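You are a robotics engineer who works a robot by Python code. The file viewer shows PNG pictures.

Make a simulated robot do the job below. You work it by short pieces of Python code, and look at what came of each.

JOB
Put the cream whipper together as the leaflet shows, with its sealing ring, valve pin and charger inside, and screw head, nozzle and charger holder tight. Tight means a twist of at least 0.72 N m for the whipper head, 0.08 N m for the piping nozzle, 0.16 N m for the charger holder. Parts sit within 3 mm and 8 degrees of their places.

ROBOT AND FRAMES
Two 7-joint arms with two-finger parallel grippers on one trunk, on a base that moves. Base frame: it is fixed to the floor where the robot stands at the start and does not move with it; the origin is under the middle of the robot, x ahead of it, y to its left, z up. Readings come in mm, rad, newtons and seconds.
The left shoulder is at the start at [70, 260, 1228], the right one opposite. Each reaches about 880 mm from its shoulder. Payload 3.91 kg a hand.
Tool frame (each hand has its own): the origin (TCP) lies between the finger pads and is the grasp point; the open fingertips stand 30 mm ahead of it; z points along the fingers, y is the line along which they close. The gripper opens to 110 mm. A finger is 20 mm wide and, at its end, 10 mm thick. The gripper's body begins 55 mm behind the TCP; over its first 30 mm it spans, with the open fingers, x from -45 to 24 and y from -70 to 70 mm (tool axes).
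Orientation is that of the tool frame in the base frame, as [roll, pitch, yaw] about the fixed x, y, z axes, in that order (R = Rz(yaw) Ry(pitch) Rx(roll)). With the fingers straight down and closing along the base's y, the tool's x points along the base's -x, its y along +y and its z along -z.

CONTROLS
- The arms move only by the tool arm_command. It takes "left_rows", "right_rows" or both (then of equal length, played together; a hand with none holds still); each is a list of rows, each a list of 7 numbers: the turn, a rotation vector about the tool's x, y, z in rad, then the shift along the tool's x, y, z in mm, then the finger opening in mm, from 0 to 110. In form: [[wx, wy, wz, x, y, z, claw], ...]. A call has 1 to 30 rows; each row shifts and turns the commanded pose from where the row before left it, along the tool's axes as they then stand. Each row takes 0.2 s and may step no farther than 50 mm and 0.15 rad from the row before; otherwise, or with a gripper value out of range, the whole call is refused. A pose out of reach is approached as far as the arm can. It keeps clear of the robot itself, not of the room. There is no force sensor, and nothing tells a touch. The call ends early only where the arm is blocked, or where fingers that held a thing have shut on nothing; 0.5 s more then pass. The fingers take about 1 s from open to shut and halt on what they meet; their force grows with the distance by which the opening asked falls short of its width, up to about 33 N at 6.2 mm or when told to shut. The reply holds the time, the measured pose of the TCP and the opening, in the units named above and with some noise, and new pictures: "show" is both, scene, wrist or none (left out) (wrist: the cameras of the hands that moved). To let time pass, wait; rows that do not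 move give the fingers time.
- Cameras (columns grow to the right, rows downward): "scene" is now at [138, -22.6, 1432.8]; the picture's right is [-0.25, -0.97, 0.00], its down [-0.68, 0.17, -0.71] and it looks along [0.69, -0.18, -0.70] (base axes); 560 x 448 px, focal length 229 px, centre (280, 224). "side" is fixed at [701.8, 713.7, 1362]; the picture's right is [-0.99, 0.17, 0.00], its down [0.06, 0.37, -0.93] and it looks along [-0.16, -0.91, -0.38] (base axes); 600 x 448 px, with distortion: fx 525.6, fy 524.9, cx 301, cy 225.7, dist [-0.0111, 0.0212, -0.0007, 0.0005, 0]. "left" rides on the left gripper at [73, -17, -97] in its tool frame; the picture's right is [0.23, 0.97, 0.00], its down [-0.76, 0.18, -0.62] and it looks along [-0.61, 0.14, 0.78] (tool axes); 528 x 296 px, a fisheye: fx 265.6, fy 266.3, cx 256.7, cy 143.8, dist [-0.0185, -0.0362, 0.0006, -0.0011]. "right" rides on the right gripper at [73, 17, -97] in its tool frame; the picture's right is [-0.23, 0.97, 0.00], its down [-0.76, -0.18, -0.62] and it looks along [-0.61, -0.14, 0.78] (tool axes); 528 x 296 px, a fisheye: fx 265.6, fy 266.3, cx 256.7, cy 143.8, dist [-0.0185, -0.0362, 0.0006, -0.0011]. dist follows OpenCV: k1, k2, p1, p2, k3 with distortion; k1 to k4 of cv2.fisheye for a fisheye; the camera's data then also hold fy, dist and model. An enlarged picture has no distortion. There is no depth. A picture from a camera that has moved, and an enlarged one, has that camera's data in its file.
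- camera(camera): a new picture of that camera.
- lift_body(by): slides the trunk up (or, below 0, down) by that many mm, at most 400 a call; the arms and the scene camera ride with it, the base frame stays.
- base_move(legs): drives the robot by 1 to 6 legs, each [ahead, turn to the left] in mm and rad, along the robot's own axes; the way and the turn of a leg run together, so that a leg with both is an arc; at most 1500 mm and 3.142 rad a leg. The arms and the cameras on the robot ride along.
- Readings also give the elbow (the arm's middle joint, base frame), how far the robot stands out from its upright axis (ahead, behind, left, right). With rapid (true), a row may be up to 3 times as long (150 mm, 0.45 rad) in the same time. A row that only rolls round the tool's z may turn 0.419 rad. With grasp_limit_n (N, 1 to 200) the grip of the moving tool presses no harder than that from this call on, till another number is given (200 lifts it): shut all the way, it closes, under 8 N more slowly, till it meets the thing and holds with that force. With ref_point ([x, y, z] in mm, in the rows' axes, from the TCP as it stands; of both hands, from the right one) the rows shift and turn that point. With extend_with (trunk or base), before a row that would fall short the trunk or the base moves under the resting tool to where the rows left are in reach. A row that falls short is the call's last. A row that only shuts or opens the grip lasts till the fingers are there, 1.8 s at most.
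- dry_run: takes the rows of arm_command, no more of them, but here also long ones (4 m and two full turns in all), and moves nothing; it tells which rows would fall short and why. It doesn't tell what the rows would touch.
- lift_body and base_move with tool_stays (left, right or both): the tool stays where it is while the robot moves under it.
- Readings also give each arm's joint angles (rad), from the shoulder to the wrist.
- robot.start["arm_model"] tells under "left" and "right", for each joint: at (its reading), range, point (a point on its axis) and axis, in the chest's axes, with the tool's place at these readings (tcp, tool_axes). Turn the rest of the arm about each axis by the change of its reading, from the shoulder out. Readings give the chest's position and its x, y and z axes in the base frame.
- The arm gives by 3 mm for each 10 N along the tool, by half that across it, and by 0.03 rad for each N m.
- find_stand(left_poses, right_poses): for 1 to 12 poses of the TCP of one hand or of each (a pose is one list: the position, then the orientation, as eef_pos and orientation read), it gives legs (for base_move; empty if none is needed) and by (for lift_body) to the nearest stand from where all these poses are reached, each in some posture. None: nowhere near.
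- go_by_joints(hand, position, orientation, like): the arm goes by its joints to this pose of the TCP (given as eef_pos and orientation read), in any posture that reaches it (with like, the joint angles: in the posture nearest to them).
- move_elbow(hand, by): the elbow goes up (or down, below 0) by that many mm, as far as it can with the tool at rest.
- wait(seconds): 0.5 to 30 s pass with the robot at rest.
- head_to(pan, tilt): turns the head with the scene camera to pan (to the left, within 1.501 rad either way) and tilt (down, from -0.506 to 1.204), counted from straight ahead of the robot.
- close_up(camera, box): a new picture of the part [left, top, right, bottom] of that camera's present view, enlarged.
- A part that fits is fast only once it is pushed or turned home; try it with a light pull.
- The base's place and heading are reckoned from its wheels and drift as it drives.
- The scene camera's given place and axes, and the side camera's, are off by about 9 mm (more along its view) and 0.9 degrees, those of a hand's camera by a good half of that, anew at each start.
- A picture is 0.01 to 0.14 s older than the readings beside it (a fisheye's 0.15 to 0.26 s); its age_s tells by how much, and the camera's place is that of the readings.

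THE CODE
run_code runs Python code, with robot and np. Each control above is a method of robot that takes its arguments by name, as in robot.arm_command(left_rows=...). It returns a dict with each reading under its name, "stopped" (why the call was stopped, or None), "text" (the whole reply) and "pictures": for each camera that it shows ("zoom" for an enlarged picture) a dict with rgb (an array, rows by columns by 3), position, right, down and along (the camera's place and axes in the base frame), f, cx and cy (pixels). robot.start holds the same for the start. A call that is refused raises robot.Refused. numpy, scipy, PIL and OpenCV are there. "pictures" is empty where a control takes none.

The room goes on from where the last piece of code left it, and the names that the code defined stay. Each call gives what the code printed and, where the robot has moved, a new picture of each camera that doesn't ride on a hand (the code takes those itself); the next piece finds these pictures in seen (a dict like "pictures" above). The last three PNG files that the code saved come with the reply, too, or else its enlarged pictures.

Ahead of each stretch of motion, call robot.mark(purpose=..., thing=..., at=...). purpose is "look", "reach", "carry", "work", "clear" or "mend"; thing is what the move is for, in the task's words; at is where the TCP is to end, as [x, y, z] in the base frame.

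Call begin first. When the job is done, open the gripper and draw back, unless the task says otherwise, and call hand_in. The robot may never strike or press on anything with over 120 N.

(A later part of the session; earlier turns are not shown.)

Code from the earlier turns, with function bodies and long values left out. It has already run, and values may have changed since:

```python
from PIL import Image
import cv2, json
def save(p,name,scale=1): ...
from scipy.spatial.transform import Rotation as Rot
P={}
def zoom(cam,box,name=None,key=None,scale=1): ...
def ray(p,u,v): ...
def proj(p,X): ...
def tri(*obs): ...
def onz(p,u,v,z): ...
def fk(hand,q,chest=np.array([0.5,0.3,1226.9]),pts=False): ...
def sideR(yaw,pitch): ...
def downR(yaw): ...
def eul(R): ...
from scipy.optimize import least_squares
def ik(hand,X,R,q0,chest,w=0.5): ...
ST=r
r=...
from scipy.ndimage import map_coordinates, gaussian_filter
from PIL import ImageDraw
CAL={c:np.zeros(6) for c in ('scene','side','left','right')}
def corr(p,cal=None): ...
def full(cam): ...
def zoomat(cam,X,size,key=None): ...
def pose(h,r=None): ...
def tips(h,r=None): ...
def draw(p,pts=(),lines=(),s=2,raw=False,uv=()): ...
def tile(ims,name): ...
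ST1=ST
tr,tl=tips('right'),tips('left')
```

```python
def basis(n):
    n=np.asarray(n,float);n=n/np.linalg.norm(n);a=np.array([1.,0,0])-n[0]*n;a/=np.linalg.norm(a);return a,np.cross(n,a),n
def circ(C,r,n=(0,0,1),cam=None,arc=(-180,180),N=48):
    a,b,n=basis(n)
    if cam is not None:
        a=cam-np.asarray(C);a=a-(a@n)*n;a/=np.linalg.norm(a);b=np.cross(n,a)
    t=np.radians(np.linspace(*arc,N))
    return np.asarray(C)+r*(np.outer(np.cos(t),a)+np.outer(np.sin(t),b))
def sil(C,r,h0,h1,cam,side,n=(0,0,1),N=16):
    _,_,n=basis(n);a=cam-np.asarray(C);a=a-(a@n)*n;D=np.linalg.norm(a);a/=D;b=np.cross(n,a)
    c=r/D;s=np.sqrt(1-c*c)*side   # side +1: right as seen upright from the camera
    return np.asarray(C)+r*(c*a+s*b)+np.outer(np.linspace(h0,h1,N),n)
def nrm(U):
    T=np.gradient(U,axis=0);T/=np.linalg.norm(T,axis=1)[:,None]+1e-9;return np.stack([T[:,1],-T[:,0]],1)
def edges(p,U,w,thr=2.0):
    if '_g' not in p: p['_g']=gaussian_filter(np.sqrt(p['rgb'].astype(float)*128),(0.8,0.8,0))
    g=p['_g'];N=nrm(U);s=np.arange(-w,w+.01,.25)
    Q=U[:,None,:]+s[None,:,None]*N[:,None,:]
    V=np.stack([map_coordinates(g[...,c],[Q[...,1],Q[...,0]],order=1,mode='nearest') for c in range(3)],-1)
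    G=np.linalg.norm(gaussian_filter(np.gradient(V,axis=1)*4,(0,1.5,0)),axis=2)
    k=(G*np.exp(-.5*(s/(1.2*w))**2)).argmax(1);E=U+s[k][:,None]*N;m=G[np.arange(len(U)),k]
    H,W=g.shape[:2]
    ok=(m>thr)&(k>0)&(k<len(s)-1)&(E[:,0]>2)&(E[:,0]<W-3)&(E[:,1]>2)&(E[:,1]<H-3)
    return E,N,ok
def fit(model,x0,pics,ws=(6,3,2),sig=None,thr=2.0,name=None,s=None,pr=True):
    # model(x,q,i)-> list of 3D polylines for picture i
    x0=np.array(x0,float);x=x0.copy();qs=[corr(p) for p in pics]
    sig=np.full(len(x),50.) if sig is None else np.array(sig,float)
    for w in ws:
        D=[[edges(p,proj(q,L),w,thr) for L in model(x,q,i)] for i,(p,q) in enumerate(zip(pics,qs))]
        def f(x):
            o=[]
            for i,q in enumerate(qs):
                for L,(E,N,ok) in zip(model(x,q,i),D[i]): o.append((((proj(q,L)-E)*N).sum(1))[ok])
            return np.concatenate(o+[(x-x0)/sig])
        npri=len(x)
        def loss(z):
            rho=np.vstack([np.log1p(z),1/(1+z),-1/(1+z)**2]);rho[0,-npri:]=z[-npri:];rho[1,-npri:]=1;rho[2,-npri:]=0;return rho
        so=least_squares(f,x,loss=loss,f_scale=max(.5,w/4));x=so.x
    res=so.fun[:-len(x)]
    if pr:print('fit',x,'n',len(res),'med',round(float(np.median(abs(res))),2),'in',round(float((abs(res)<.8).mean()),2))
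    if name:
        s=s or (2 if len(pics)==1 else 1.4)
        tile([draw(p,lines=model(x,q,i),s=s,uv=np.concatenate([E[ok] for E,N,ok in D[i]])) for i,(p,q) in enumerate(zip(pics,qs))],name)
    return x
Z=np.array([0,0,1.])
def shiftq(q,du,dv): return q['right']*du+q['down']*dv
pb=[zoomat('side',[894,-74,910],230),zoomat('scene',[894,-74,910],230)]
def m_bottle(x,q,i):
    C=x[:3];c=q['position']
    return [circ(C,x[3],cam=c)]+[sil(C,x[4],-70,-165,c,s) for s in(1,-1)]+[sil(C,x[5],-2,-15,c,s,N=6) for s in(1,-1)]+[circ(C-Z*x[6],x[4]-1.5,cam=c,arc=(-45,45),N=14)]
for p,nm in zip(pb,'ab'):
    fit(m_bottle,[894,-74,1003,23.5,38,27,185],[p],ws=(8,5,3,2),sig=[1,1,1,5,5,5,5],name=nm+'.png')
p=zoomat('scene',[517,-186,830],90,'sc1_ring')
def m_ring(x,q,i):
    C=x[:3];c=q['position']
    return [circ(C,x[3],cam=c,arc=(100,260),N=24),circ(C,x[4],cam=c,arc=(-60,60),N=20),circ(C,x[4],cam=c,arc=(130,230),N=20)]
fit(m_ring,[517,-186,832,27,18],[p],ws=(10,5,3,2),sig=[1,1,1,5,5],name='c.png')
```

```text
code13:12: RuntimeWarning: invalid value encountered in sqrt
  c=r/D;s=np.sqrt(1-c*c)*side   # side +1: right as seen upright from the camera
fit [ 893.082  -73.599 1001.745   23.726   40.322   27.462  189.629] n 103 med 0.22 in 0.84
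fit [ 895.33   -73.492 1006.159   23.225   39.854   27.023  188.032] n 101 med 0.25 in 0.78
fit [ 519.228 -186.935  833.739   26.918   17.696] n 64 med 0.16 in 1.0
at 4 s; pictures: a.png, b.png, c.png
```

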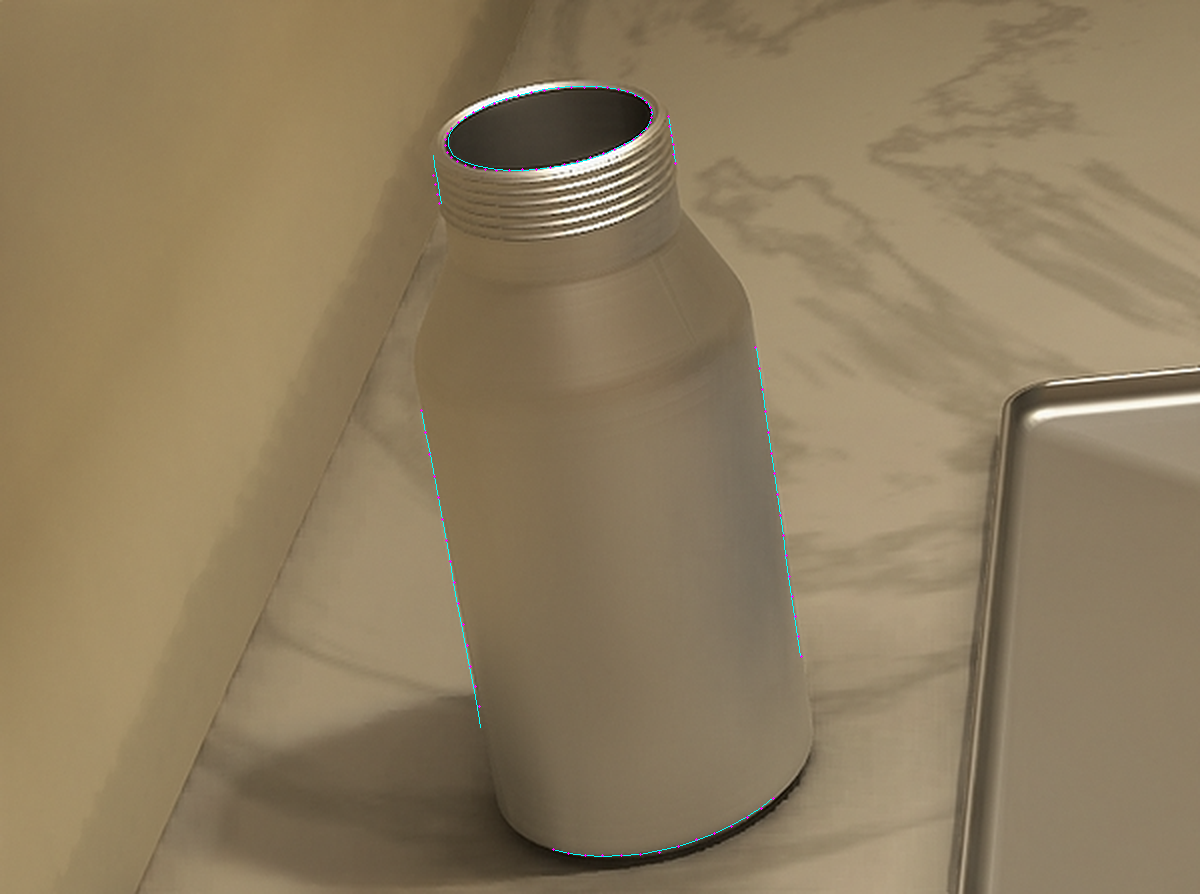

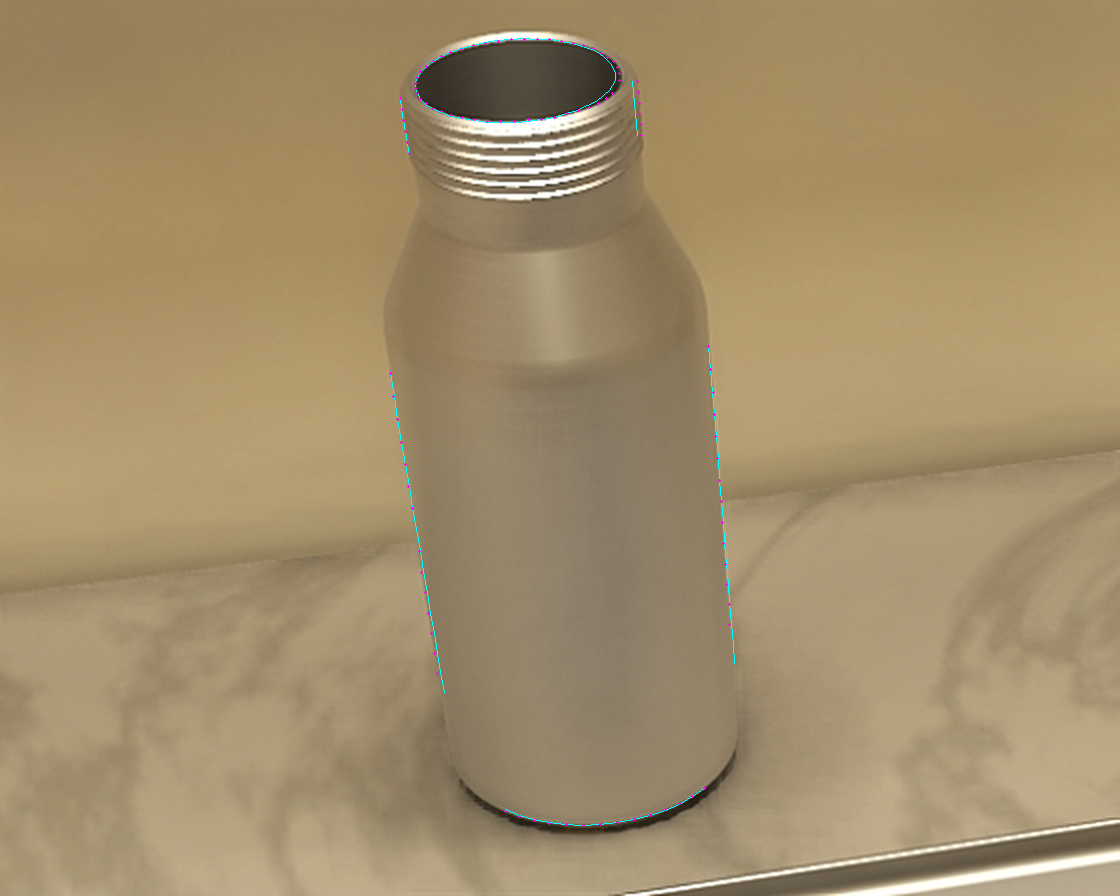

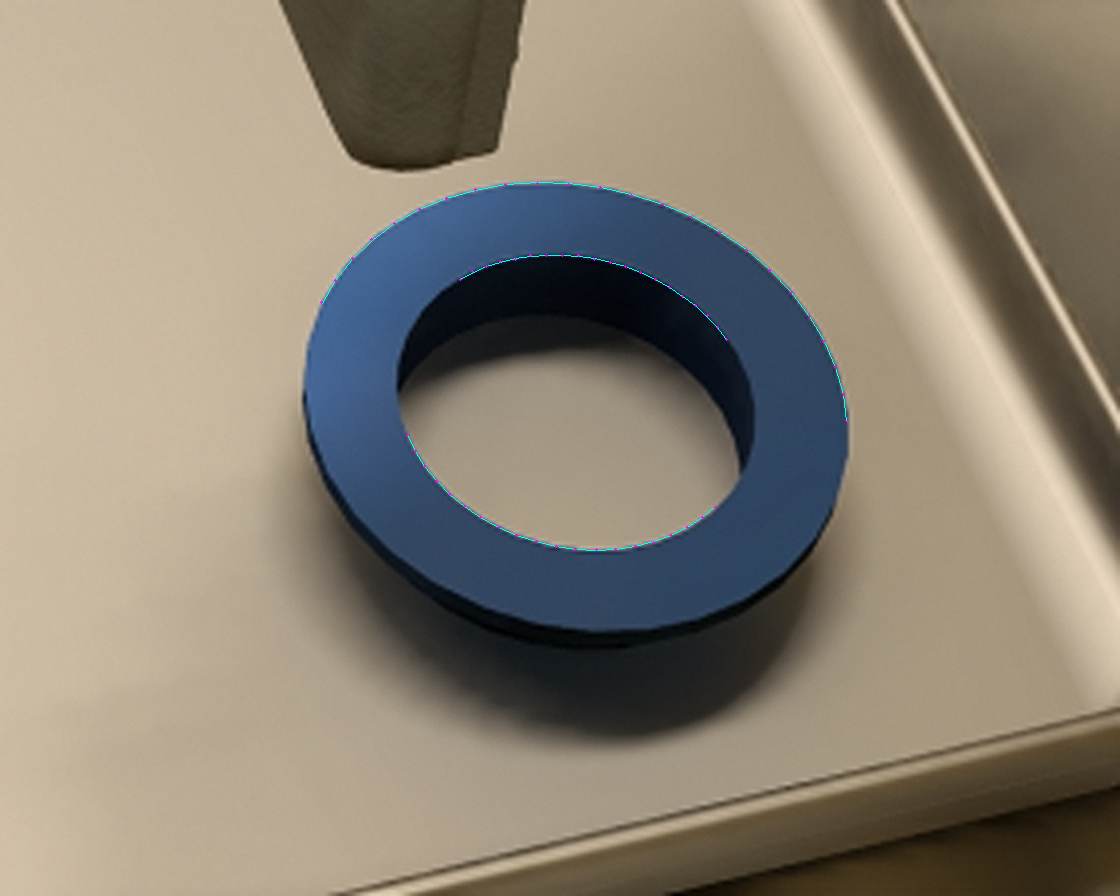

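```python
F={'big':[692.3,-141.8,868],'small':[658.7,-131.4,869],'pin':[553.5,-26.1,850],'ring':[517.5,-186,832],'mouth':[894,-74,1003],'noz':[661,6.7,876.6],
   'c1':[517.8,-6.7,835],'c2':[518,-46,835],'c3':[675,-46,835],'c4':[675,-6.7,835]}
F={k:np.array(v,float) for k,v in F.items()}
draw(zoomat('scene',[640,-70,860],200,'sc1_parts')).save('a.png')
tile([draw(zoomat('scene',tr[:2].mean(0),50,'sc1_rt0'),tr,s=1),draw(zoomat('scene',tr[2:].mean(0),50,'sc1_rt1'),tr,s=1),draw(zoomat('scene',tl[:2].mean(0),50,'sc1_lt0'),tl,s=1)],'b.png')
tile([draw(zoomat('right',tr[:2].mean(0),50,'r1_rt0'),tr,s=1),draw(zoomat('right',tr[2:].mean(0),50,'r1_rt1'),tr,s=1),draw(zoomat('right',F['ring'],100,'r1_ring'),[F['ring']],s=1)],'c.png')
for k in ('r1_rt0','r1_rt1','r1_ring'):
    p=P[k];X,R=pose('right');print(R.T@(p['position']-X),R.T@p['along'],R.T@p['right'])
p=P['r0'];X,R=pose('right',robot.start);print(R.T@(p['position']-X),R.T@p['along'],R.T@p['right'])
```

```text
[ 72.919  16.911 -97.092] [-0.604 -0.142  0.784] [-0.229  0.973  0.   ]
[ 72.919  16.911 -97.092] [-0.604 -0.142  0.784] [-0.229  0.973  0.   ]
[ 72.919  16.911 -97.092] [-0.604 -0.142  0.784] [-0.229  0.973  0.   ]
[ 73.698  18.499 -97.192] [-0.605 -0.142  0.783] [-0.227  0.974  0.001]
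at 4 s; pictures: a.png, b.png, c.png
```

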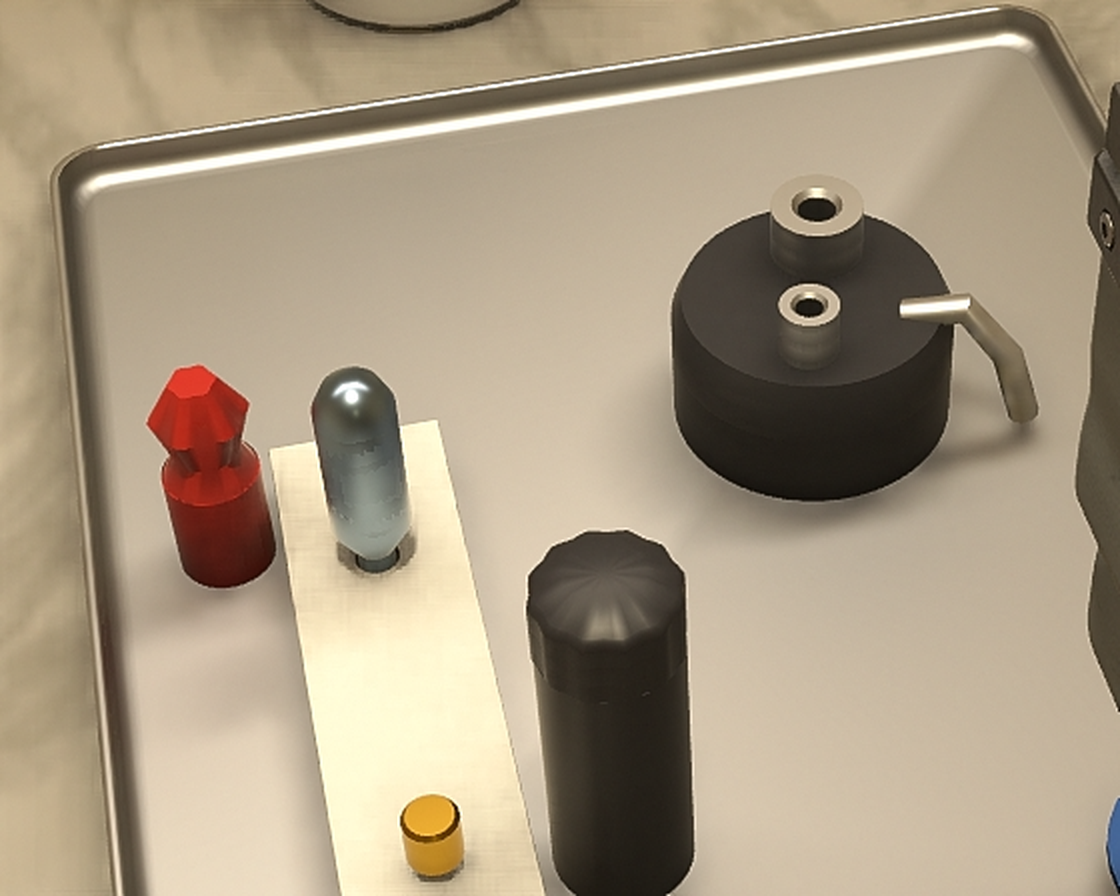

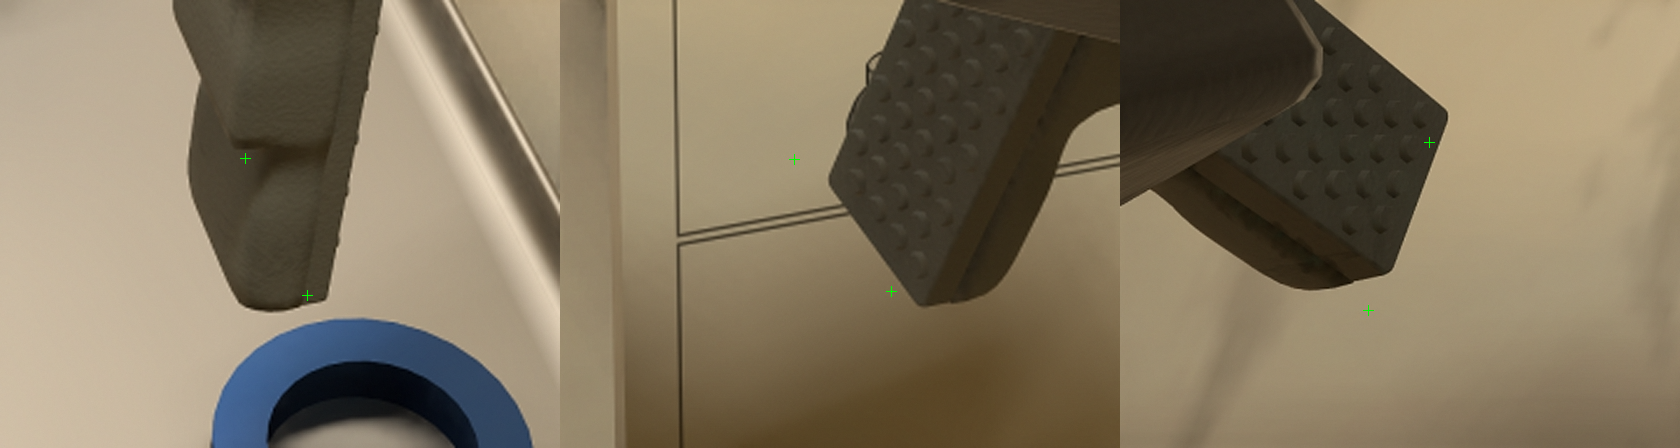

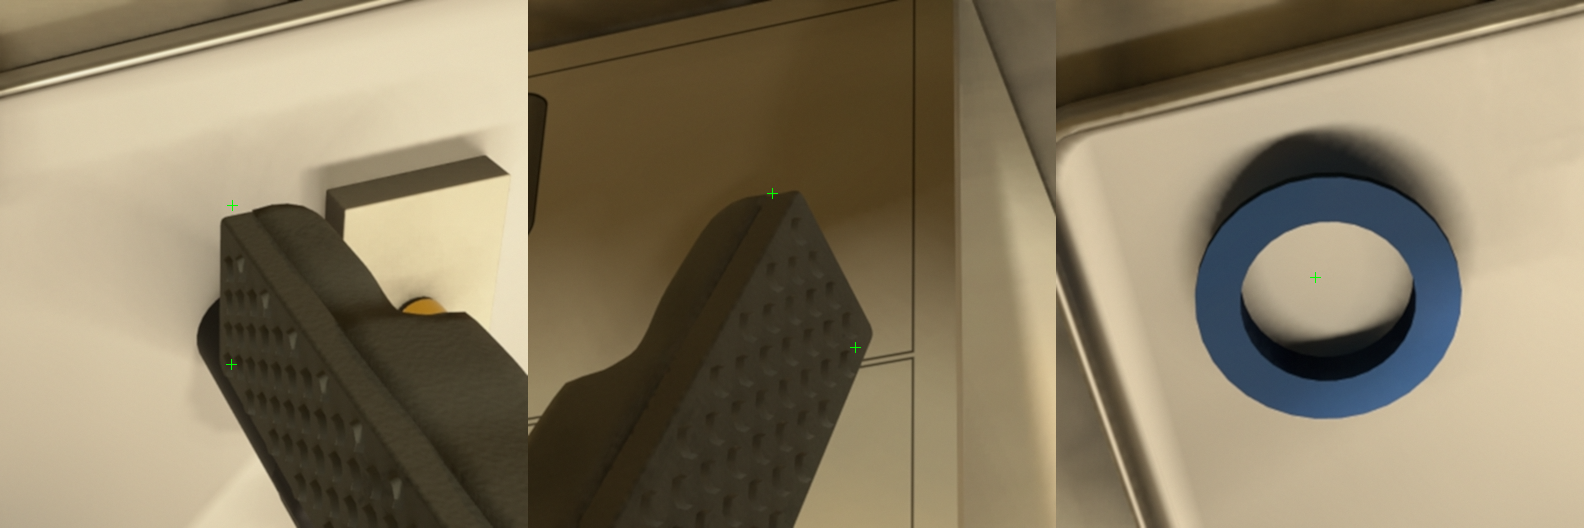

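```python
OBS=[]  # (pic, group, feature, u, v, sigma_mm)
HOBS=[] # (pic, group, hand, state, sx, sy, u, v, sigma_mm)
def to1(u,v,s): return (u+.5)/s-.5,(v+.5)/s-.5
RAD={'big':11.5,'small':7.1,'pin':5.0,'ring':26.9,'mouth':23.6}
def ob(key,g,name,u,v,s=2,sig=.2,refine=True):
    p=P[key] if isinstance(key,str) else key;u,v=to1(u,v,s)
    if refine and name in RAD:
        q=corr(p);o,d=ray(q,u,v);C=o+d*np.linalg.norm(F[name]-o)
        if name=='ring':
            m=lambda x,q,i:m_ring(np.r_[C+shiftq(q,x[0],x[1]),x[2],x[3]],q,i);x=fit(m,[0,0,26.9,17.7],[p],ws=(5,2.5),sig=[2,2,.5,.5],pr=False)
        else:
            m=lambda x,q,i:[circ(C+shiftq(q,x[0],x[1]),x[2])];x=fit(m,[0,0,RAD[name]],[p],ws=(3,2),sig=[2,2,.5],pr=False)
        u2,v2=proj(q,C+shiftq(q,x[0],x[1]))[0];print(key if isinstance(key,str) else '',name,x);u,v=u2,v2;sig=.12
    OBS.append((p,g,name,u,v,sig))
def hob(key,g,h,st,sx,sy,u,v,s=1,sig=.2):
    HOBS.append((P[key] if isinstance(key,str) else key,g,h,st,sx,sy,*to1(u,v,s),sig))
ob('si_head',None,'big',356,306);ob('si_head',None,'small',633,322);ob('si_holder',None,'pin',598,644);ob('si_holder',None,'ring',613,205)
ob('si_holder',None,'c1',851,778);ob('si_holder',None,'c2',790,629);ob('si_noz',None,'c3',332,435);ob('si_noz',None,'c4',358,629);ob('si_noz',None,'noz',500,376);ob('si_neck',None,'mouth',546,285)
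ob('sc_headring',0,'big',417,121);ob('sc_headring',0,'small',407,212);ob('sc_headring',0,'ring',762,687);ob('sc_rack',0,'pin',520,592);ob('sc_rack',0,'noz',273,141)
ob('sc_rack',0,'c1',452,806);ob('sc_rack',0,'c2',656,762);ob('sc_rack',0,'c3',527,170);ob('sc_rack',0,'c4',352,202);ob('sc_bottle',0,'mouth',518,188)
ob('r0_tray',0,'ring',284,537);ob('r0_tray',0,'small',474,832);ob('r0_tray',0,'big',458,890)
ob('l0_tray',0,'ring',390,393);ob('l0_tray',0,'pin',791,564);ob('l0_tray',0,'noz',849,799,sig=.4);ob('l0_tray',0,'c2',750,469,sig=.4);ob('l0_tray',0,'c1',850,485,sig=.4)
ob('sc1_parts',1,'big',817,205);ob('sc1_parts',1,'small',809,304);ob('sc1_parts',1,'pin',430,815);ob('sc1_parts',1,'noz',191,381);ob('sc1_parts',1,'c3',438,420);ob('sc1_parts',1,'c4',270,450)
ob('sc1_ring',1,'ring',577,400);ob(pb[1],1,'mouth',518,81)
ob('r1_ring',1,'ring',1328-1056,302,s=1);ob('r1_rt0',1,'c2',344,210,s=1);ob('r1_rt0',1,'c1',510,174,s=1);ob('r1_tray',1,'c3',539,676,sig=.4)
hob('si1_rt',1,'right',ST1,1,-1,585,313,2);hob('si1_rt',1,'right',ST1,-1,-1,439,322,2)
hob('si1_lt',1,'left',ST1,1,-1,523,253,2);hob('si1_lt',1,'left',ST1,-1,-1,382,264,2)
hob('sc1_rt0',1,'right',ST1,1,1,327,300);hob('sc1_rt1',1,'right',ST1,1,-1,361,308);hob('sc1_rt1',1,'right',ST1,-1,-1,267,181)
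hob('sc1_lt0',1,'left',ST1,1,1,271,273);hob('sc1_lt0',1,'left',ST1,-1,1,330,113)
hob('r1_rt0',1,'right',ST1,1,1,221,217);hob('r1_rt0',1,'right',ST1,-1,1,220,372,sig=.4);hob('r1_rt1',1,'right',ST1,1,-1,270,189);hob('r1_rt1',1,'right',ST1,-1,-1,346,334)
GN={};PAD=np.array([9.7,0,30.])
def BA(show=True):
    global PAD
    cams=list(CAL);fs=sorted({o[2] for o in OBS})
    gs=sorted({(o[0]['cam'],o[1]) for o in OBS+HOBS if o[0]['cam']!='side'}|{(o[2],o[1]) for o in HOBS})
    x0=np.concatenate([CAL[c] for c in cams]+[F[f] for f in fs]+[GN.get(g,np.zeros(6)) for g in gs]+[PAD,np.zeros(3)])
    def un(x):
        i=24;C={c:x[6*k:6*k+6] for k,c in enumerate(cams)};FF={f:x[i+3*k:i+3*k+3] for k,f in enumerate(fs)};i+=3*len(fs)
        G={g:x[i+6*k:i+6*k+6] for k,g in enumerate(gs)};return C,FF,G,x[-6:-3],x[-3:]
    def prep(p,u,v):
        q=corr(p,np.zeros(6));R=np.stack([q['right'],q['down'],q['along']],1);o,d=ray(q,u,v);return o,R,R.T@d
    A=[prep(o[0],o[3],o[4]) for o in OBS];B=[prep(o[0],o[6],o[7]) for o in HOBS];HP=[pose(o[2],o[3]) for o in HOBS]
    def rv(w): return cv2.Rodrigues(np.asarray(w,float))[0]
    def f(x):
        C,FF,G,pad,od=un(x);o=[];RC={c:rv(C[c][3:]) for c in C};RG={g:rv(G[g][3:]) for g in G}
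        def res(cam,g,pre,X,sig):
            o_,R,d=pre;o_=o_+R@C[cam][:3];R=R@RC[cam]
            if g is not None and cam!='side': o_=o_+G[(cam,g)][:3];R=RG[(cam,g)]@R
            c=R.T@(X-o_);return (c[:2]-d[:2]/d[2]*c[2])/sig
        for ob_,pre in zip(OBS,A):
            X=FF[ob_[2]]
            if ob_[1]==0: X=X+np.array([od[0]-od[2]*X[1],od[1]+od[2]*X[0],0])
            o.append(res(ob_[0]['cam'],ob_[1],pre,X,ob_[5]))
        for (p,g,h,st,sx,sy,u,v,sig),pre,(X,R) in zip(HOBS,B,HP):
            l=np.array([sx*pad[0],sy*(st[h+'_gripper_width']/2+pad[1]),pad[2]])
            if p['cam']==h: o.append(res(h,None,pre,X+R@l,sig))
            else: o.append(res(p['cam'],g,pre,X+G[(h,g)][:3]+RG[(h,g)]@R@l,sig))
        for c in cams: o.append(C[c]/(np.array([6,6,9,.01,.01,.01])*(1 if c in('scene','side') else .55)))
        for g in gs: o.append(G[g]/np.array([.7,.7,.7,.001,.001,.001]))
        o.append((pad-[9.7,0,30])/[.3,.4,.4]);o.append(od/[2,2,.003])
        o.append(np.array([FF['big'][2]-FF['small'][2]])/3)
        zs=np.array([FF[k][2] for k in('c1','c2','c3','c4')]);o.append((zs-zs.mean())/.1)
        return np.concatenate(o)
    s=least_squares(f,x0,loss='soft_l1',f_scale=2,x_scale='jac')
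    C,FF,G,PAD,od=un(s.x);CAL.update(C);F.update(FF);GN.update(G)
    if show:
        for c in C:print(c,C[c][:3],np.degrees(C[c][3:]))
        for k in FF:print(k,FF[k])
        for g in G:print(g,G[g][:3],G[g][3:]*1000)
        print(PAD,od)
        r=s.fun[:2*(len(OBS)+len(HOBS))].reshape(-1,2);print('rms',np.sqrt((r**2).mean()))
        for o,rr in zip(OBS+HOBS,r):
            if np.linalg.norm(rr)>2.5:print('  out',o[0]['cam'],o[1],o[2],rr)
BA()
```

```text
si_head big [-0.151 -0.102 11.276]
si_head small [-0.14   0.017  7.057]
si_holder pin [-0.016 -0.09   5.012]
si_holder ring [-0.169 -0.503 27.001 17.738]
si_neck mouth [ 0.215 -0.135 24.016]
sc_headring big [-0.121 -0.445 11.233]
sc_headring small [-0.035 -0.166  7.086]
sc_headring ring [-0.11  -0.28  26.969 17.758]
sc_rack pin [-0.232 -0.006  5.17 ]
sc_bottle mouth [-0.18  -0.238 23.738]
r0_tray ring [-0.283  0.193 26.857 17.563]
r0_tray small [-0.07   0.772  7.328]
r0_tray big [-0.077  0.085 11.341]
l0_tray ring [-0.36   0.57  26.969 17.776]
l0_tray pin [-0.52   1.23   5.108]
sc1_parts big [-0.095 -0.102 11.22 ]
sc1_parts small [-0.005  0.048  7.072]
sc1_parts pin [-0.146 -0.096  5.129]
sc1_ring ring [-0.217 -0.09  26.927 17.702]
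 mouth [ 0.042 -0.29  23.637]
r1_ring ring [-0.048  0.239 26.46  17.44 ]
scene [-3.476  2.399 -1.374] [ 0.397 -0.068 -0.73 ]
side [-2.625  2.342 -0.075] [ 0.299 -0.028  0.38 ]
left [ 2.185 -3.503 -1.323] [-0.368  0.22   0.177]
right [-0.265  1.031 -6.594] [-0.01  -0.055 -0.506]
big [ 694.969 -138.284  874.058]
c1 [521.332  -5.01  837.236]
c2 [521.8   -44.812 837.311]
c3 [681.192 -42.419 837.276]
c4 [680.702  -2.867 837.23 ]
mouth [ 894.225  -66.429 1009.478]
noz [663.235  10.323 879.368]
pin [556.497 -24.28  852.669]
ring [ 521.922 -185.028  834.914]
small [ 661.681 -128.145  874.035]
('left', 0) [-0.144  0.062 -0.066] [ 0.193 -0.144 -0.003]
('left', 1) [-0.119 -0.202  0.694] [-0.091  0.     0.016]
('right', 0) [ 0.264 -0.226 -0.748] [-0.287  0.448 -0.341]
('right', 1) [-0.017  0.311  0.15 ] [ 0.402 -0.603  0.263]
('scene', 0) [-0.034  0.141  0.038] [-0.067  0.166  0.29 ]
('scene', 1) [ 0.018 -0.09  -0.055] [-0.015 -0.213 -0.204]
[ 9.742  0.493 30.001] [-0.68   0.162 -0.   ]
rms 0.700656495416526
  out left 0 noz [-1.453  5.146]
at 4 s; pictures: none, as the robot has not moved
```

```python
from scipy.interpolate import PchipInterpolator
rad=np.radians
CMD={h:[*pose(h),110.] for h in('left','right')}
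def torows(h,fn,v=38,w=.135,wz=.38,ramp=3,nmin=2):
    # fn(t)->(X,R,claw), t in 0..1 ; time-optimal with eased ends
    ts=np.linspace(0,1,301);S=[fn(t) for t in ts];c=[0]
    for a,b in zip(S,S[1:]):
        rv=Rot.from_matrix(a[1].T@b[1]).as_rotvec();d=np.linalg.norm(b[0]-a[0])
        c.append(c[-1]+max(d/v,np.linalg.norm(rv)/w,1e-7))
    c=np.array(c);n=nmin
    while True:
        k=np.arange(n);sp=np.minimum(1,np.minimum(k+1,n-k)/ramp)
        if sp.sum()>=c[-1]:break
        n+=1
    tt=np.interp(np.cumsum(sp)/sp.sum()*c[-1],c,ts)
    return posrows(h,[fn(t) for t in tt])
def posrows(h,S):
    X,R=CMD[h][:2];rows=[]
    for X2,R2,cl in S:
        rows.append([*Rot.from_matrix(R.T@R2).as_rotvec(),*(R.T@(X2-X)),float(np.clip(cl,0,110))]);X,R=X2,R2
    return [[float(a) for a in r] for r in rows]
def path(h,pts,R=None,claw=None,rt=(0,1),ct=(0,1),Rf=None,**kw):
    X0,R0,c0=CMD[h];pts=np.array([X0]+[np.array(p,float) for p in pts]);s=np.r_[0,np.cumsum(np.linalg.norm(np.diff(pts,axis=0),axis=1)+1e-6)]
    sp=PchipInterpolator(s/s[-1],pts);R=R0 if R is None else R;c1=c0 if claw is None else claw
    rv=Rot.from_matrix(R0.T@R).as_rotvec()
    def fn(t):
        a=np.clip((t-rt[0])/(rt[1]-rt[0]),0,1);b=np.clip((t-ct[0])/(ct[1]-ct[0]),0,1)
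        return sp(t),(Rf(a) if Rf else R0@Rot.from_rotvec(rv*a).as_matrix()),c0+(c1-c0)*b
    return torows(h,fn,**kw)
def apply(X,R,rows):
    out=[]
    for r in rows:
        X=X+R@np.array(r[3:6]);R=R@Rot.from_rotvec(r[:3]).as_matrix();out.append((X,R,r[6]))
    return out
def padrows(L,Rr):
    kw={}
    n=max(len(L or []),len(Rr or []))
    if L:kw['left_rows']=L+[[0.]*6+[L[-1][6]]]*(n-len(L))
    if Rr:kw['right_rows']=Rr+[[0.]*6+[Rr[-1][6]]]*(n-len(Rr))
    return kw,n
def report(hs=('left','right')):
    for h in hs:
        X,R=pose(h);print(h,X,'err',X-CMD[h][0],'roterr(mrad)',np.round(1000*Rot.from_matrix(R@CMD[h][1].T).as_rotvec(),1),'w',ST[h+'_gripper_width'],'q',ST[h+'_joint angles'],'elbow',ST[h+'_elbow'])
    print('t',ST['time'],'chest',ST['chest position'],'stopped',ST['stopped'])
LOG=[]
def run(L=None,R=None,quiet=False,**opt):
    global ST
    kw,n=padrows(L,R)
    for i in range(0,n,30):
        part={k:v[i:i+30] for k,v in kw.items()}
        ST=robot.arm_command(**part,**opt)
        for k,v in part.items():
            h=k[:-5];CMD[h]=list(apply(*CMD[h][:2],v)[-1])
        LOG.append((ST,{h:list(CMD[h]) for h in CMD}))
        if ST['stopped']: print(ST['text']);break
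    if not quiet:report([k[:-5] for k in kw])
    return ST
def dry(L=None,R=None):
    kw,n=padrows(L,R);print('rows',n);print(robot.dry_run(**{k:v[:30] for k,v in kw.items()})['text'])
def sim(h,rows,every=3):
    q=np.array(ST[h+'_joint angles']);ch=np.array(ST['chest position'])
    for i,(X,R,c) in enumerate(apply(*CMD[h][:2],rows)):
        q,e=ik(h,X,R,q,ch)
        if i%every==0 or i==len(rows)-1:print(i,np.round(X),np.round(q,2),round(e,1),np.round(fk(h,q,ch,True)[2][3]))
B0=F['mouth'].copy()
yawg,pitg=rad(-40),rad(10);dg=np.array([np.cos(yawg),np.sin(yawg),0])
G=np.array([B0[0],B0[1],902])-10*dg
R0=CMD['left'][1];E=Rot.from_matrix((sideR(yawg,rad(90))@Rot.from_rotvec([0,0,rad(140)]).as_matrix()).T@R0).as_rotvec();print(E)
Rf=lambda a:sideR(yawg,rad(90)+(pitg-rad(90))*a)@Rot.from_rotvec([0,0,rad(140)*(1-a)]).as_matrix()@Rot.from_rotvec(E*(1-a)).as_matrix()
L=path('left',[[600,115,1025],G-135*dg+Z*32,G-70*dg+Z*6,G],Rf=Rf,rt=(0,.85),w=.145)
Rr=path('right',[F['ring']+Z*110,F['ring']+Z*45],R=downR(0),claw=64,ct=(0,.8),v=20)
dry(L,Rr);sim('left',L);sim('right',Rr)
```

```text
[-0.    -0.     0.002]
rows 24
every row is in reach
0 [ 407.  106. 1065.] [ 2.42  0.36 -1.53  2.35 -1.15  0.76 -2.49] 0.0 [ 408.  365. 1354.]
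3 [ 474.  112. 1056.] [ 2.36  0.44 -1.61  2.3  -1.19  0.52 -2.33] 0.0 [ 419.  394. 1331.]
6 [ 546.  115. 1040.] [ 2.25  0.52 -1.67  2.24 -1.17  0.24 -2.13] 0.0 [ 437.  422. 1293.]
9 [ 613.  114. 1021.] [ 2.11  0.59 -1.7   2.16 -1.07 -0.04 -1.95] 0.0 [ 454.  447. 1245.]
12 [676.  95. 993.] [ 1.91  0.61 -1.69  2.05 -0.88 -0.3  -1.8 ] 0.0 [ 478.  454. 1184.]
15 [736.  59. 960.] [ 1.67  0.58 -1.66  1.89 -0.58 -0.49 -1.76] 0.0 [ 501.  441. 1109.]
18 [792.  20. 929.] [ 1.43  0.49 -1.6   1.67 -0.18 -0.5  -1.78] 0.0 [ 514.  410. 1028.]
21 [858. -36. 904.] [ 1.31  0.26 -1.56  1.27  0.02 -0.32 -1.75] 0.0 [529. 330. 982.]
23 [887. -60. 902.] [ 1.32  0.15 -1.56  1.06  0.01 -0.23 -1.74] 0.0 [535. 286. 984.]
0 [ 447. -180. 1032.] [ 2.31  0.54 -1.59  2.38 -1.33  0.69 -2.79] 0.0 [ 421. -429. 1306.]
3 [ 489. -183. 1003.] [ 2.22  0.53 -1.68  2.28 -1.36  0.56 -2.94] 0.0 [ 443. -424. 1282.]
6 [ 521. -185.  956.] [ 2.57  0.23 -2.54  2.22 -0.55  0.47 -2.97] 0.5 [ 391. -330. 1378.]
9 [ 522. -185.  899.] [ 2.42  0.23 -2.54  2.24 -0.57  0.3  -2.97] 0.0 [ 435. -328. 1340.]
11 [ 522. -185.  880.] [ 2.36  0.23 -2.54  2.24 -0.58  0.25 -2.97] 0.0 [ 448. -327. 1326.]
at 4 s; pictures: scene, side
```

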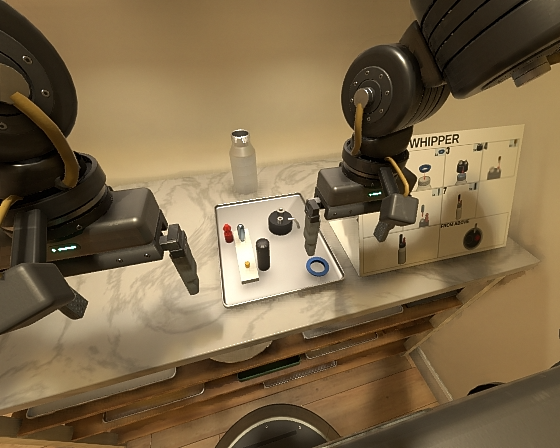

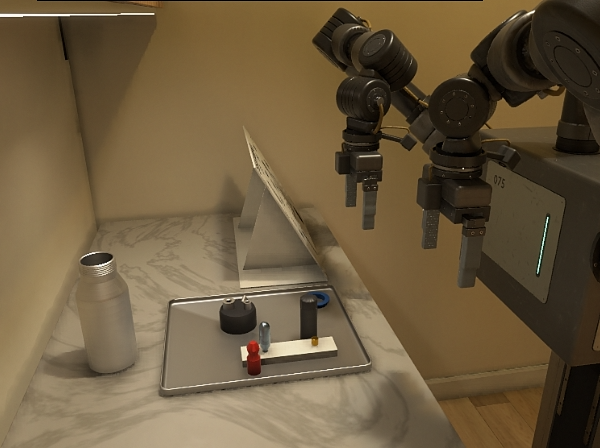

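```python
p1=zoomat('scene',[500,-215,830],150,'sc1_corner');p2=zoomat('right',[500,-215,830],150,'r1_corner');p3=zoomat('side',[500,-215,830],120,'si1_corner')
def rect(x0,x1,y0,y1,z):return [[x0,y0,z],[x1,y0,z],[x1,y1,z],[x0,y1,z],[x0,y0,z]]
LL=[rect(474,814,-236,44,833),rect(478,640,-700,-275,823),circ(F['ring'],27),circ(F['ring']-2.5*Z,27),circ(F['ring']-11*Z,22.7)]
draw(p1,lines=LL).save('a.png');draw(p2,lines=LL).save('b.png');draw(p3,lines=LL).save('c.png')
```

```text
at 4 s; pictures: a.png, b.png, c.png
```

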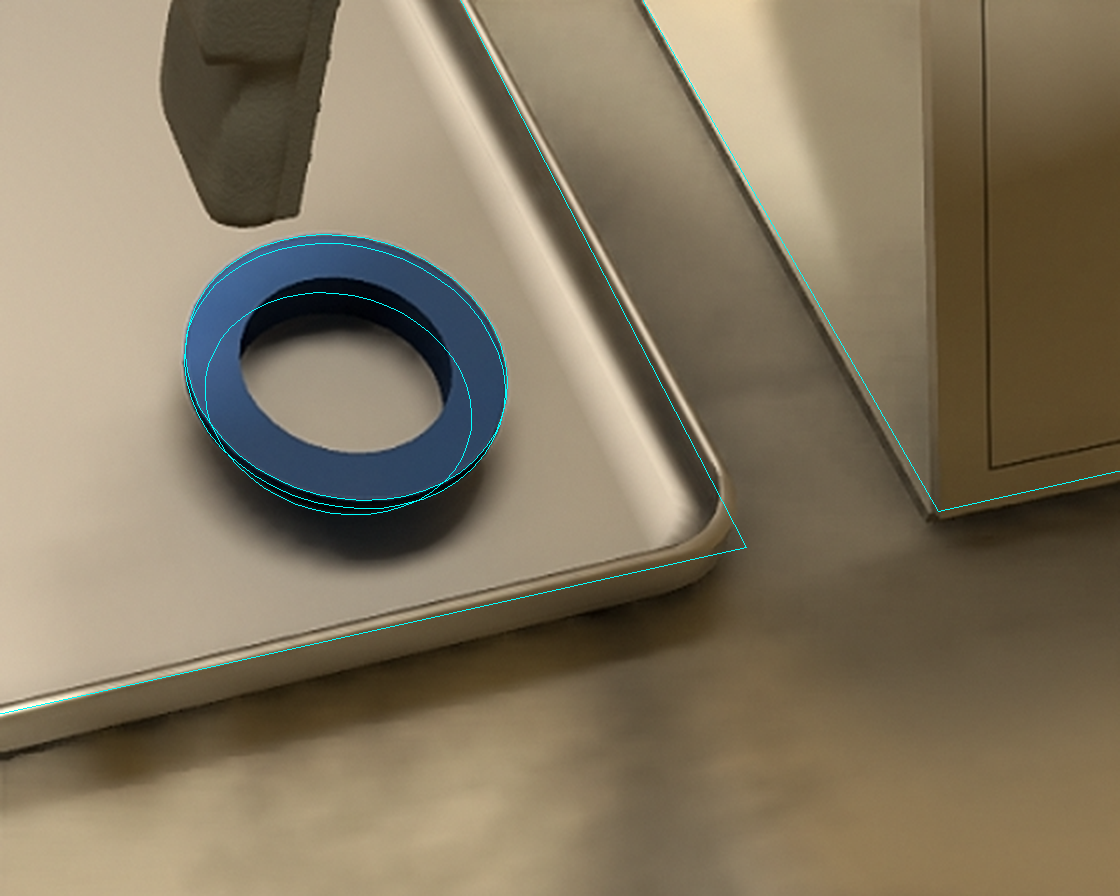

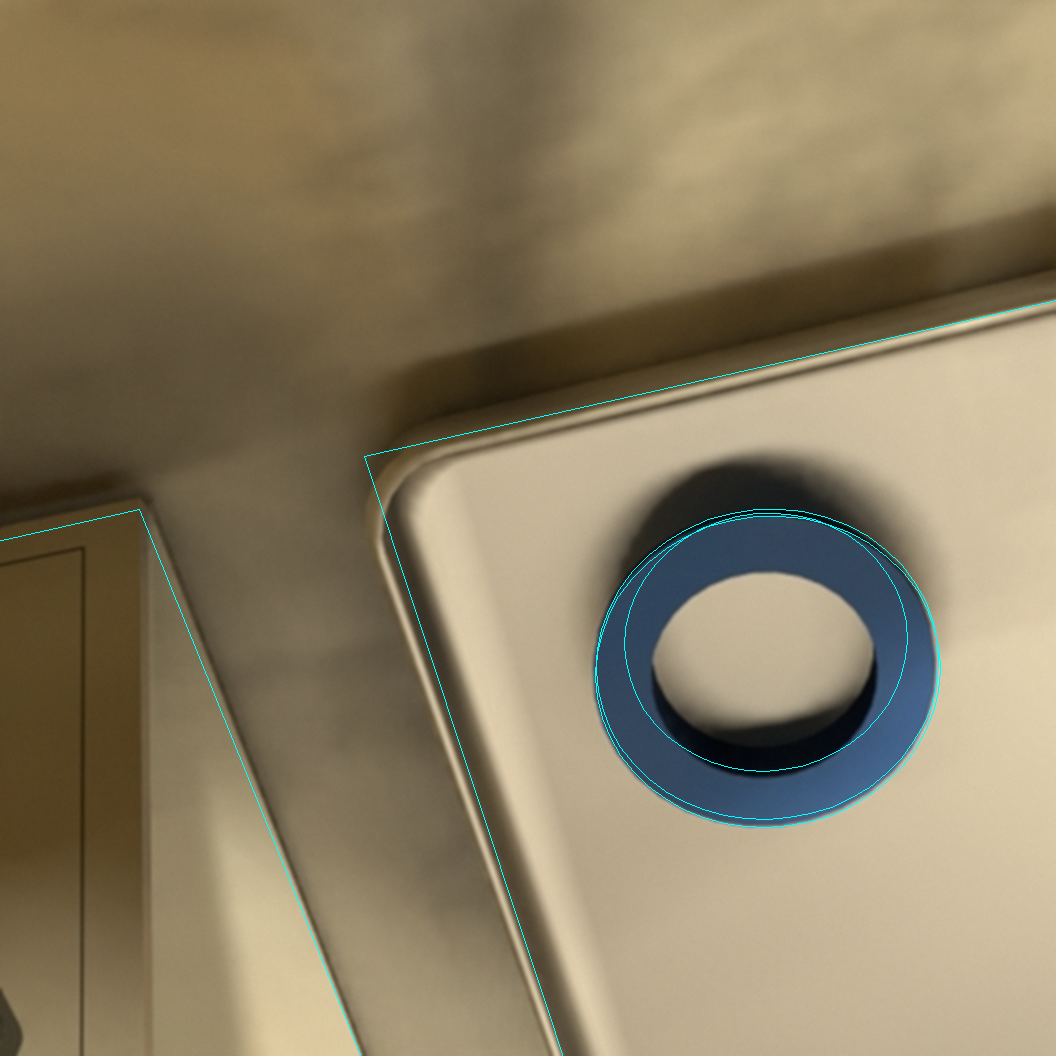

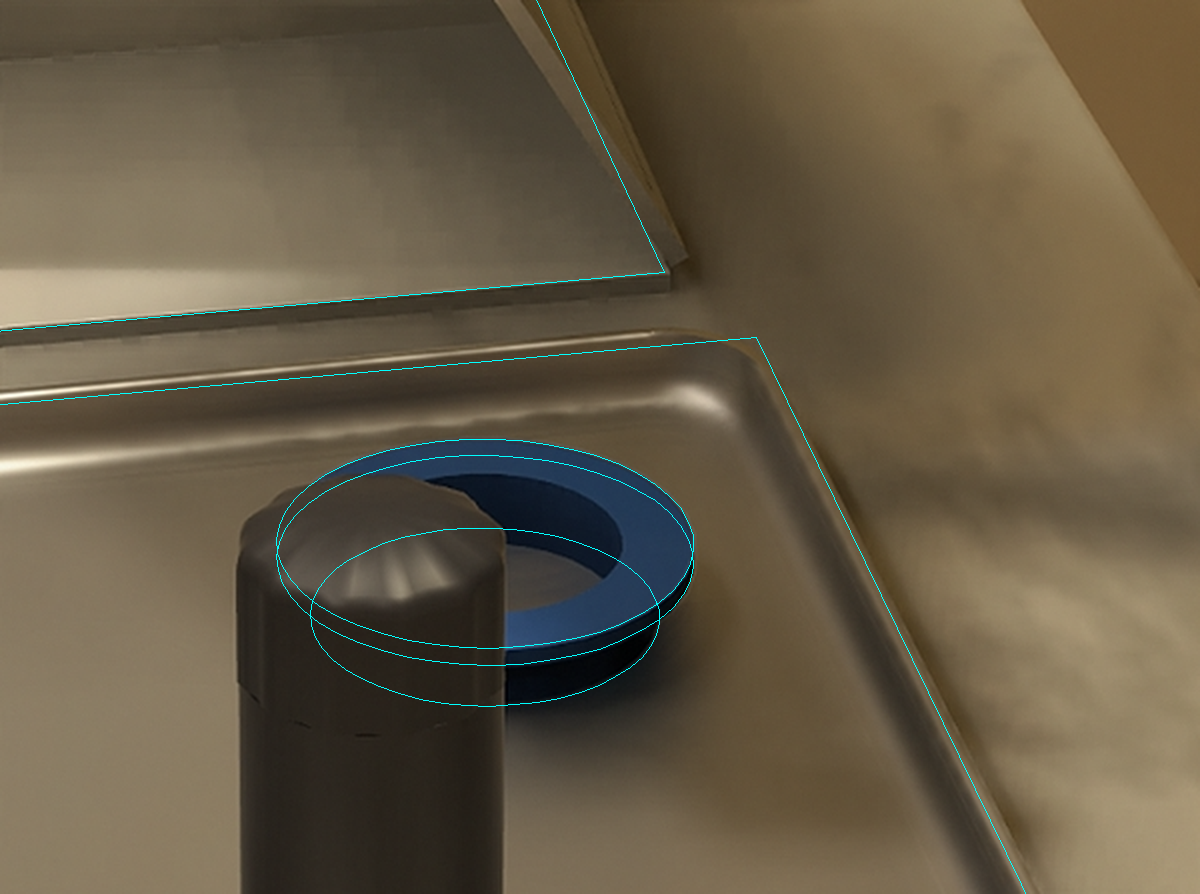

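```python
robot.mark(purpose='reach',thing='cream whipper bottle',at=[float(a) for a in G])
run(L=L)
tl=tips('left')
tile([draw(zoomat('side',G,220),tl,s=1.4),draw(zoomat('scene',G,220),tl,s=1.4)],'a.png')
draw(full('left'),tl).save('b.png')
```

```text
left [885.9 -58.8 903.8] err [-0.665  1.201  1.8  ] roterr(mrad) [-1.6  2.9  1.8] w 109.8 q [1.311, 0.159, -1.539, 1.082, 0.0, -0.237, -1.754] elbow [534.9, 290.6, 981.1]
t 9.4 chest [98.7, 0.2, 1078.7] stopped None
at 9 s; pictures: scene, side, a.png, b.png
```

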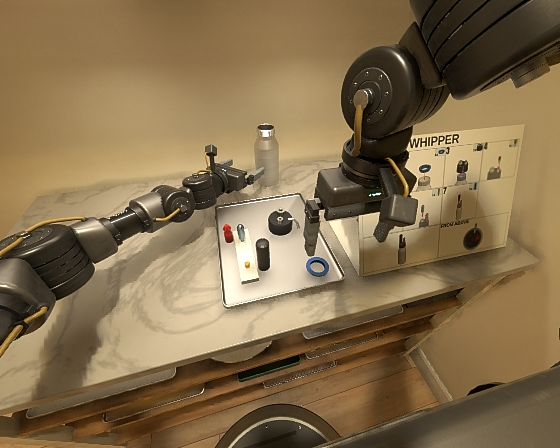

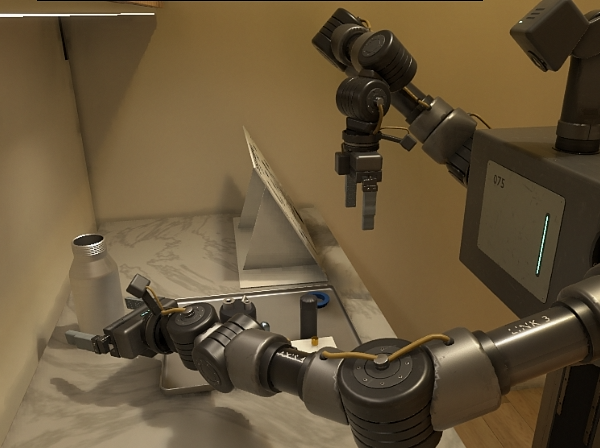

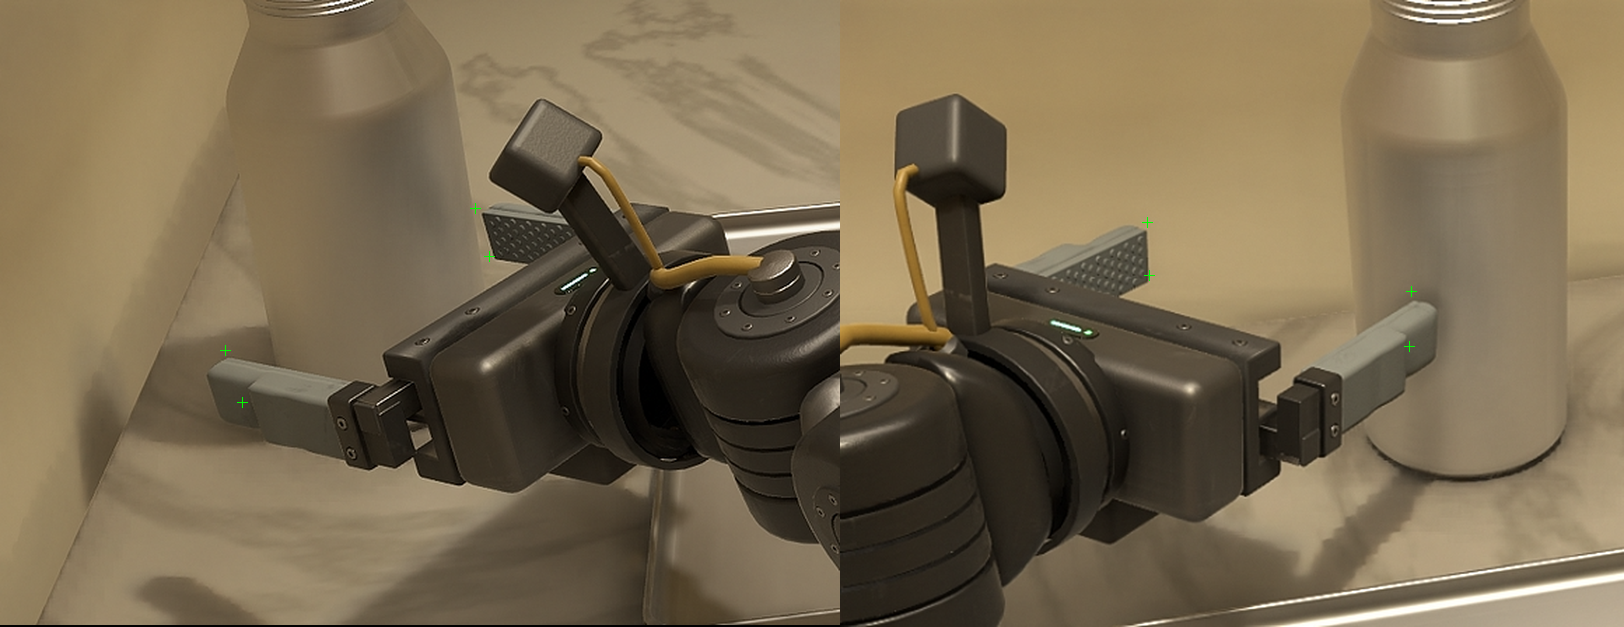

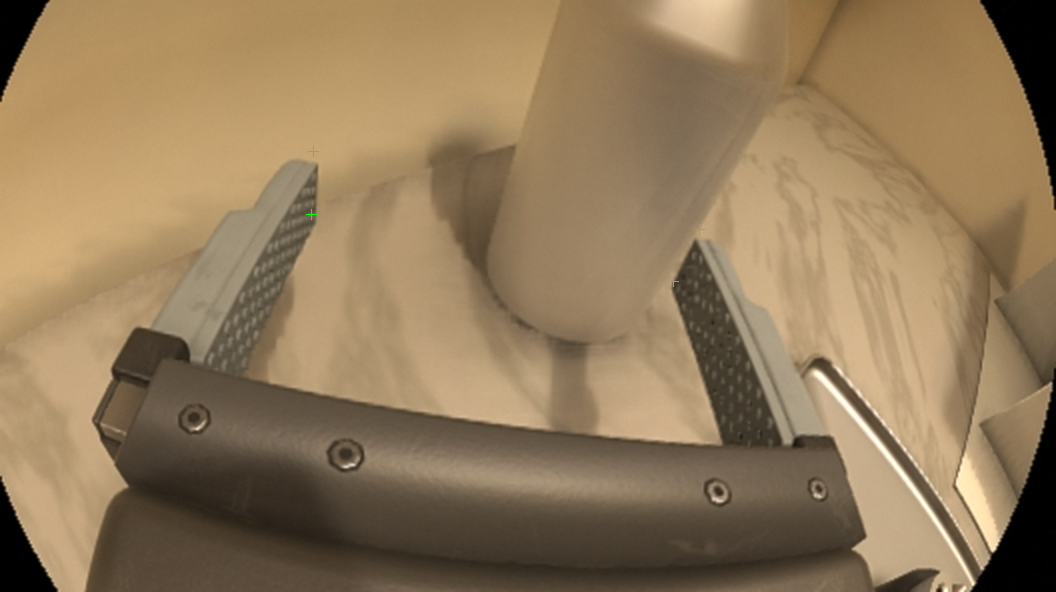

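```python
S=full('scene');D=full('side')
Bn,e=tri((corr(S),265.5,127),(corr(D),88,240));print(Bn,e)
pb2=[zoomat('side',Bn-Z*60,200),zoomat('scene',Bn-Z*95,230)]
def tiltn(a,b): n=np.array([a/100,b/100,1.]);return n/np.linalg.norm(n)
def m_b2(x,q,i):
    C=x[:3];c=q['position'];n=tiltn(*x[3:5])
    return [circ(C,23.75,n,cam=c)]+[sil(C,40.1,-70,-150,c,s,n) for s in(1,-1)]
xb=fit(m_b2,[*Bn,0,0],pb2,ws=(8,5,3,2),name='a.png')
lat=np.array([-dg[1],dg[0],0])
print('rel to G',(xb[:3]-G)@dg,(xb[:3]-G)@lat)
X0,R0_=pose('left',ST1)
for i,(X,R,c) in enumerate(apply(X0,R0_,L)):
    if i>14:
        T=[X+R@[0,s*55,30]-B0 for s in(1,-1)];print(i,np.round([[t@dg,t@lat,t[2]] for t in T]).ravel(),np.round(L[i],2))
print(ST['text'])
```

```text
[ 922.088 -146.236 1010.073] [0.3, 0.3]
fit [ 921.87  -146.735 1009.698   -0.069   -0.089] n 147 med 0.27 in 0.95
rel to G 82.79656750208032 -43.74867195124648
15 [-190.  -51.  -91. -161.   40.  -38.] [  0.04   0.06  -0.12   0.88  -4.25  25.62 110.  ]
16 [-162.  -53.  -95. -141.   46.  -51.] [  0.04   0.06  -0.12   0.26  -2.86  25.55 110.  ]
17 [-134.  -53.  -99. -121.   51.  -65.] [  0.03   0.07  -0.12  -0.72  -2.13  24.94 110.  ]
18 [-108.  -53. -101. -102.   55.  -78.] [  0.02   0.07  -0.12  -1.96  -1.54  24.23 110.  ]
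19 [ -83.  -54. -103.  -81.   56.  -93.] [  0.01   0.07  -0.12  -3.67   0.83  24.72 110.  ]
20 [ -55.  -55. -106.  -55.   55. -106.] [  0.     0.05  -0.09  -2.88   1.1   28.04 110.  ]
21 [ -18.  -55. -111.  -18.   55. -111.] [  0.     0.     0.     1.68   0.03  37.37 110.  ]
22 [   7.  -55. -112.    7.   55. -112.] [  0.     0.     0.     2.64   0.    24.8  110.  ]
23 [  20.  -55. -113.   20.   55. -113.] [  0.     0.     0.     1.93  -0.    12.32 110.  ]
time: 9.4
left_eef_pos: [885.9, -58.8, 903.8]
left_orientation: [3.124, -1.395, -0.679]
left_gripper_width: 109.8
left_joint angles: [1.311, 0.159, -1.539, 1.082, 0.0, -0.237, -1.754]
left_elbow: [534.9, 290.6, 981.1]
right_eef_pos: [441.9, -179.8, 1034.6]
right_orientation: [3.14, 0.003, 3.141]
right_gripper_width: 109.8
right_joint angles: [2.314, 0.545, -1.58, 2.398, -1.314, 0.7, -2.766]
right_elbow: [419.7, -426.8, 1311.9]
left joints allow a turn about the tool's z of: [2.094, -3.84]
trunk travel left (down, up): [-588.0, 352.0]
robot x, y, heading: [100.9, -0.8, -0.003]
stands out: [852.0, 284.0, 360.0, 492.0]
chest position: [98.7, 0.2, 1078.7]
chest axes: [[1.0, -0.0012, -0.0003], [0.0012, 1.0, 0.0004], [0.0003, -0.0004, 1.0]]
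head pan, tilt: [-0.251, 0.78]
at 9 s; pictures: a.png
```

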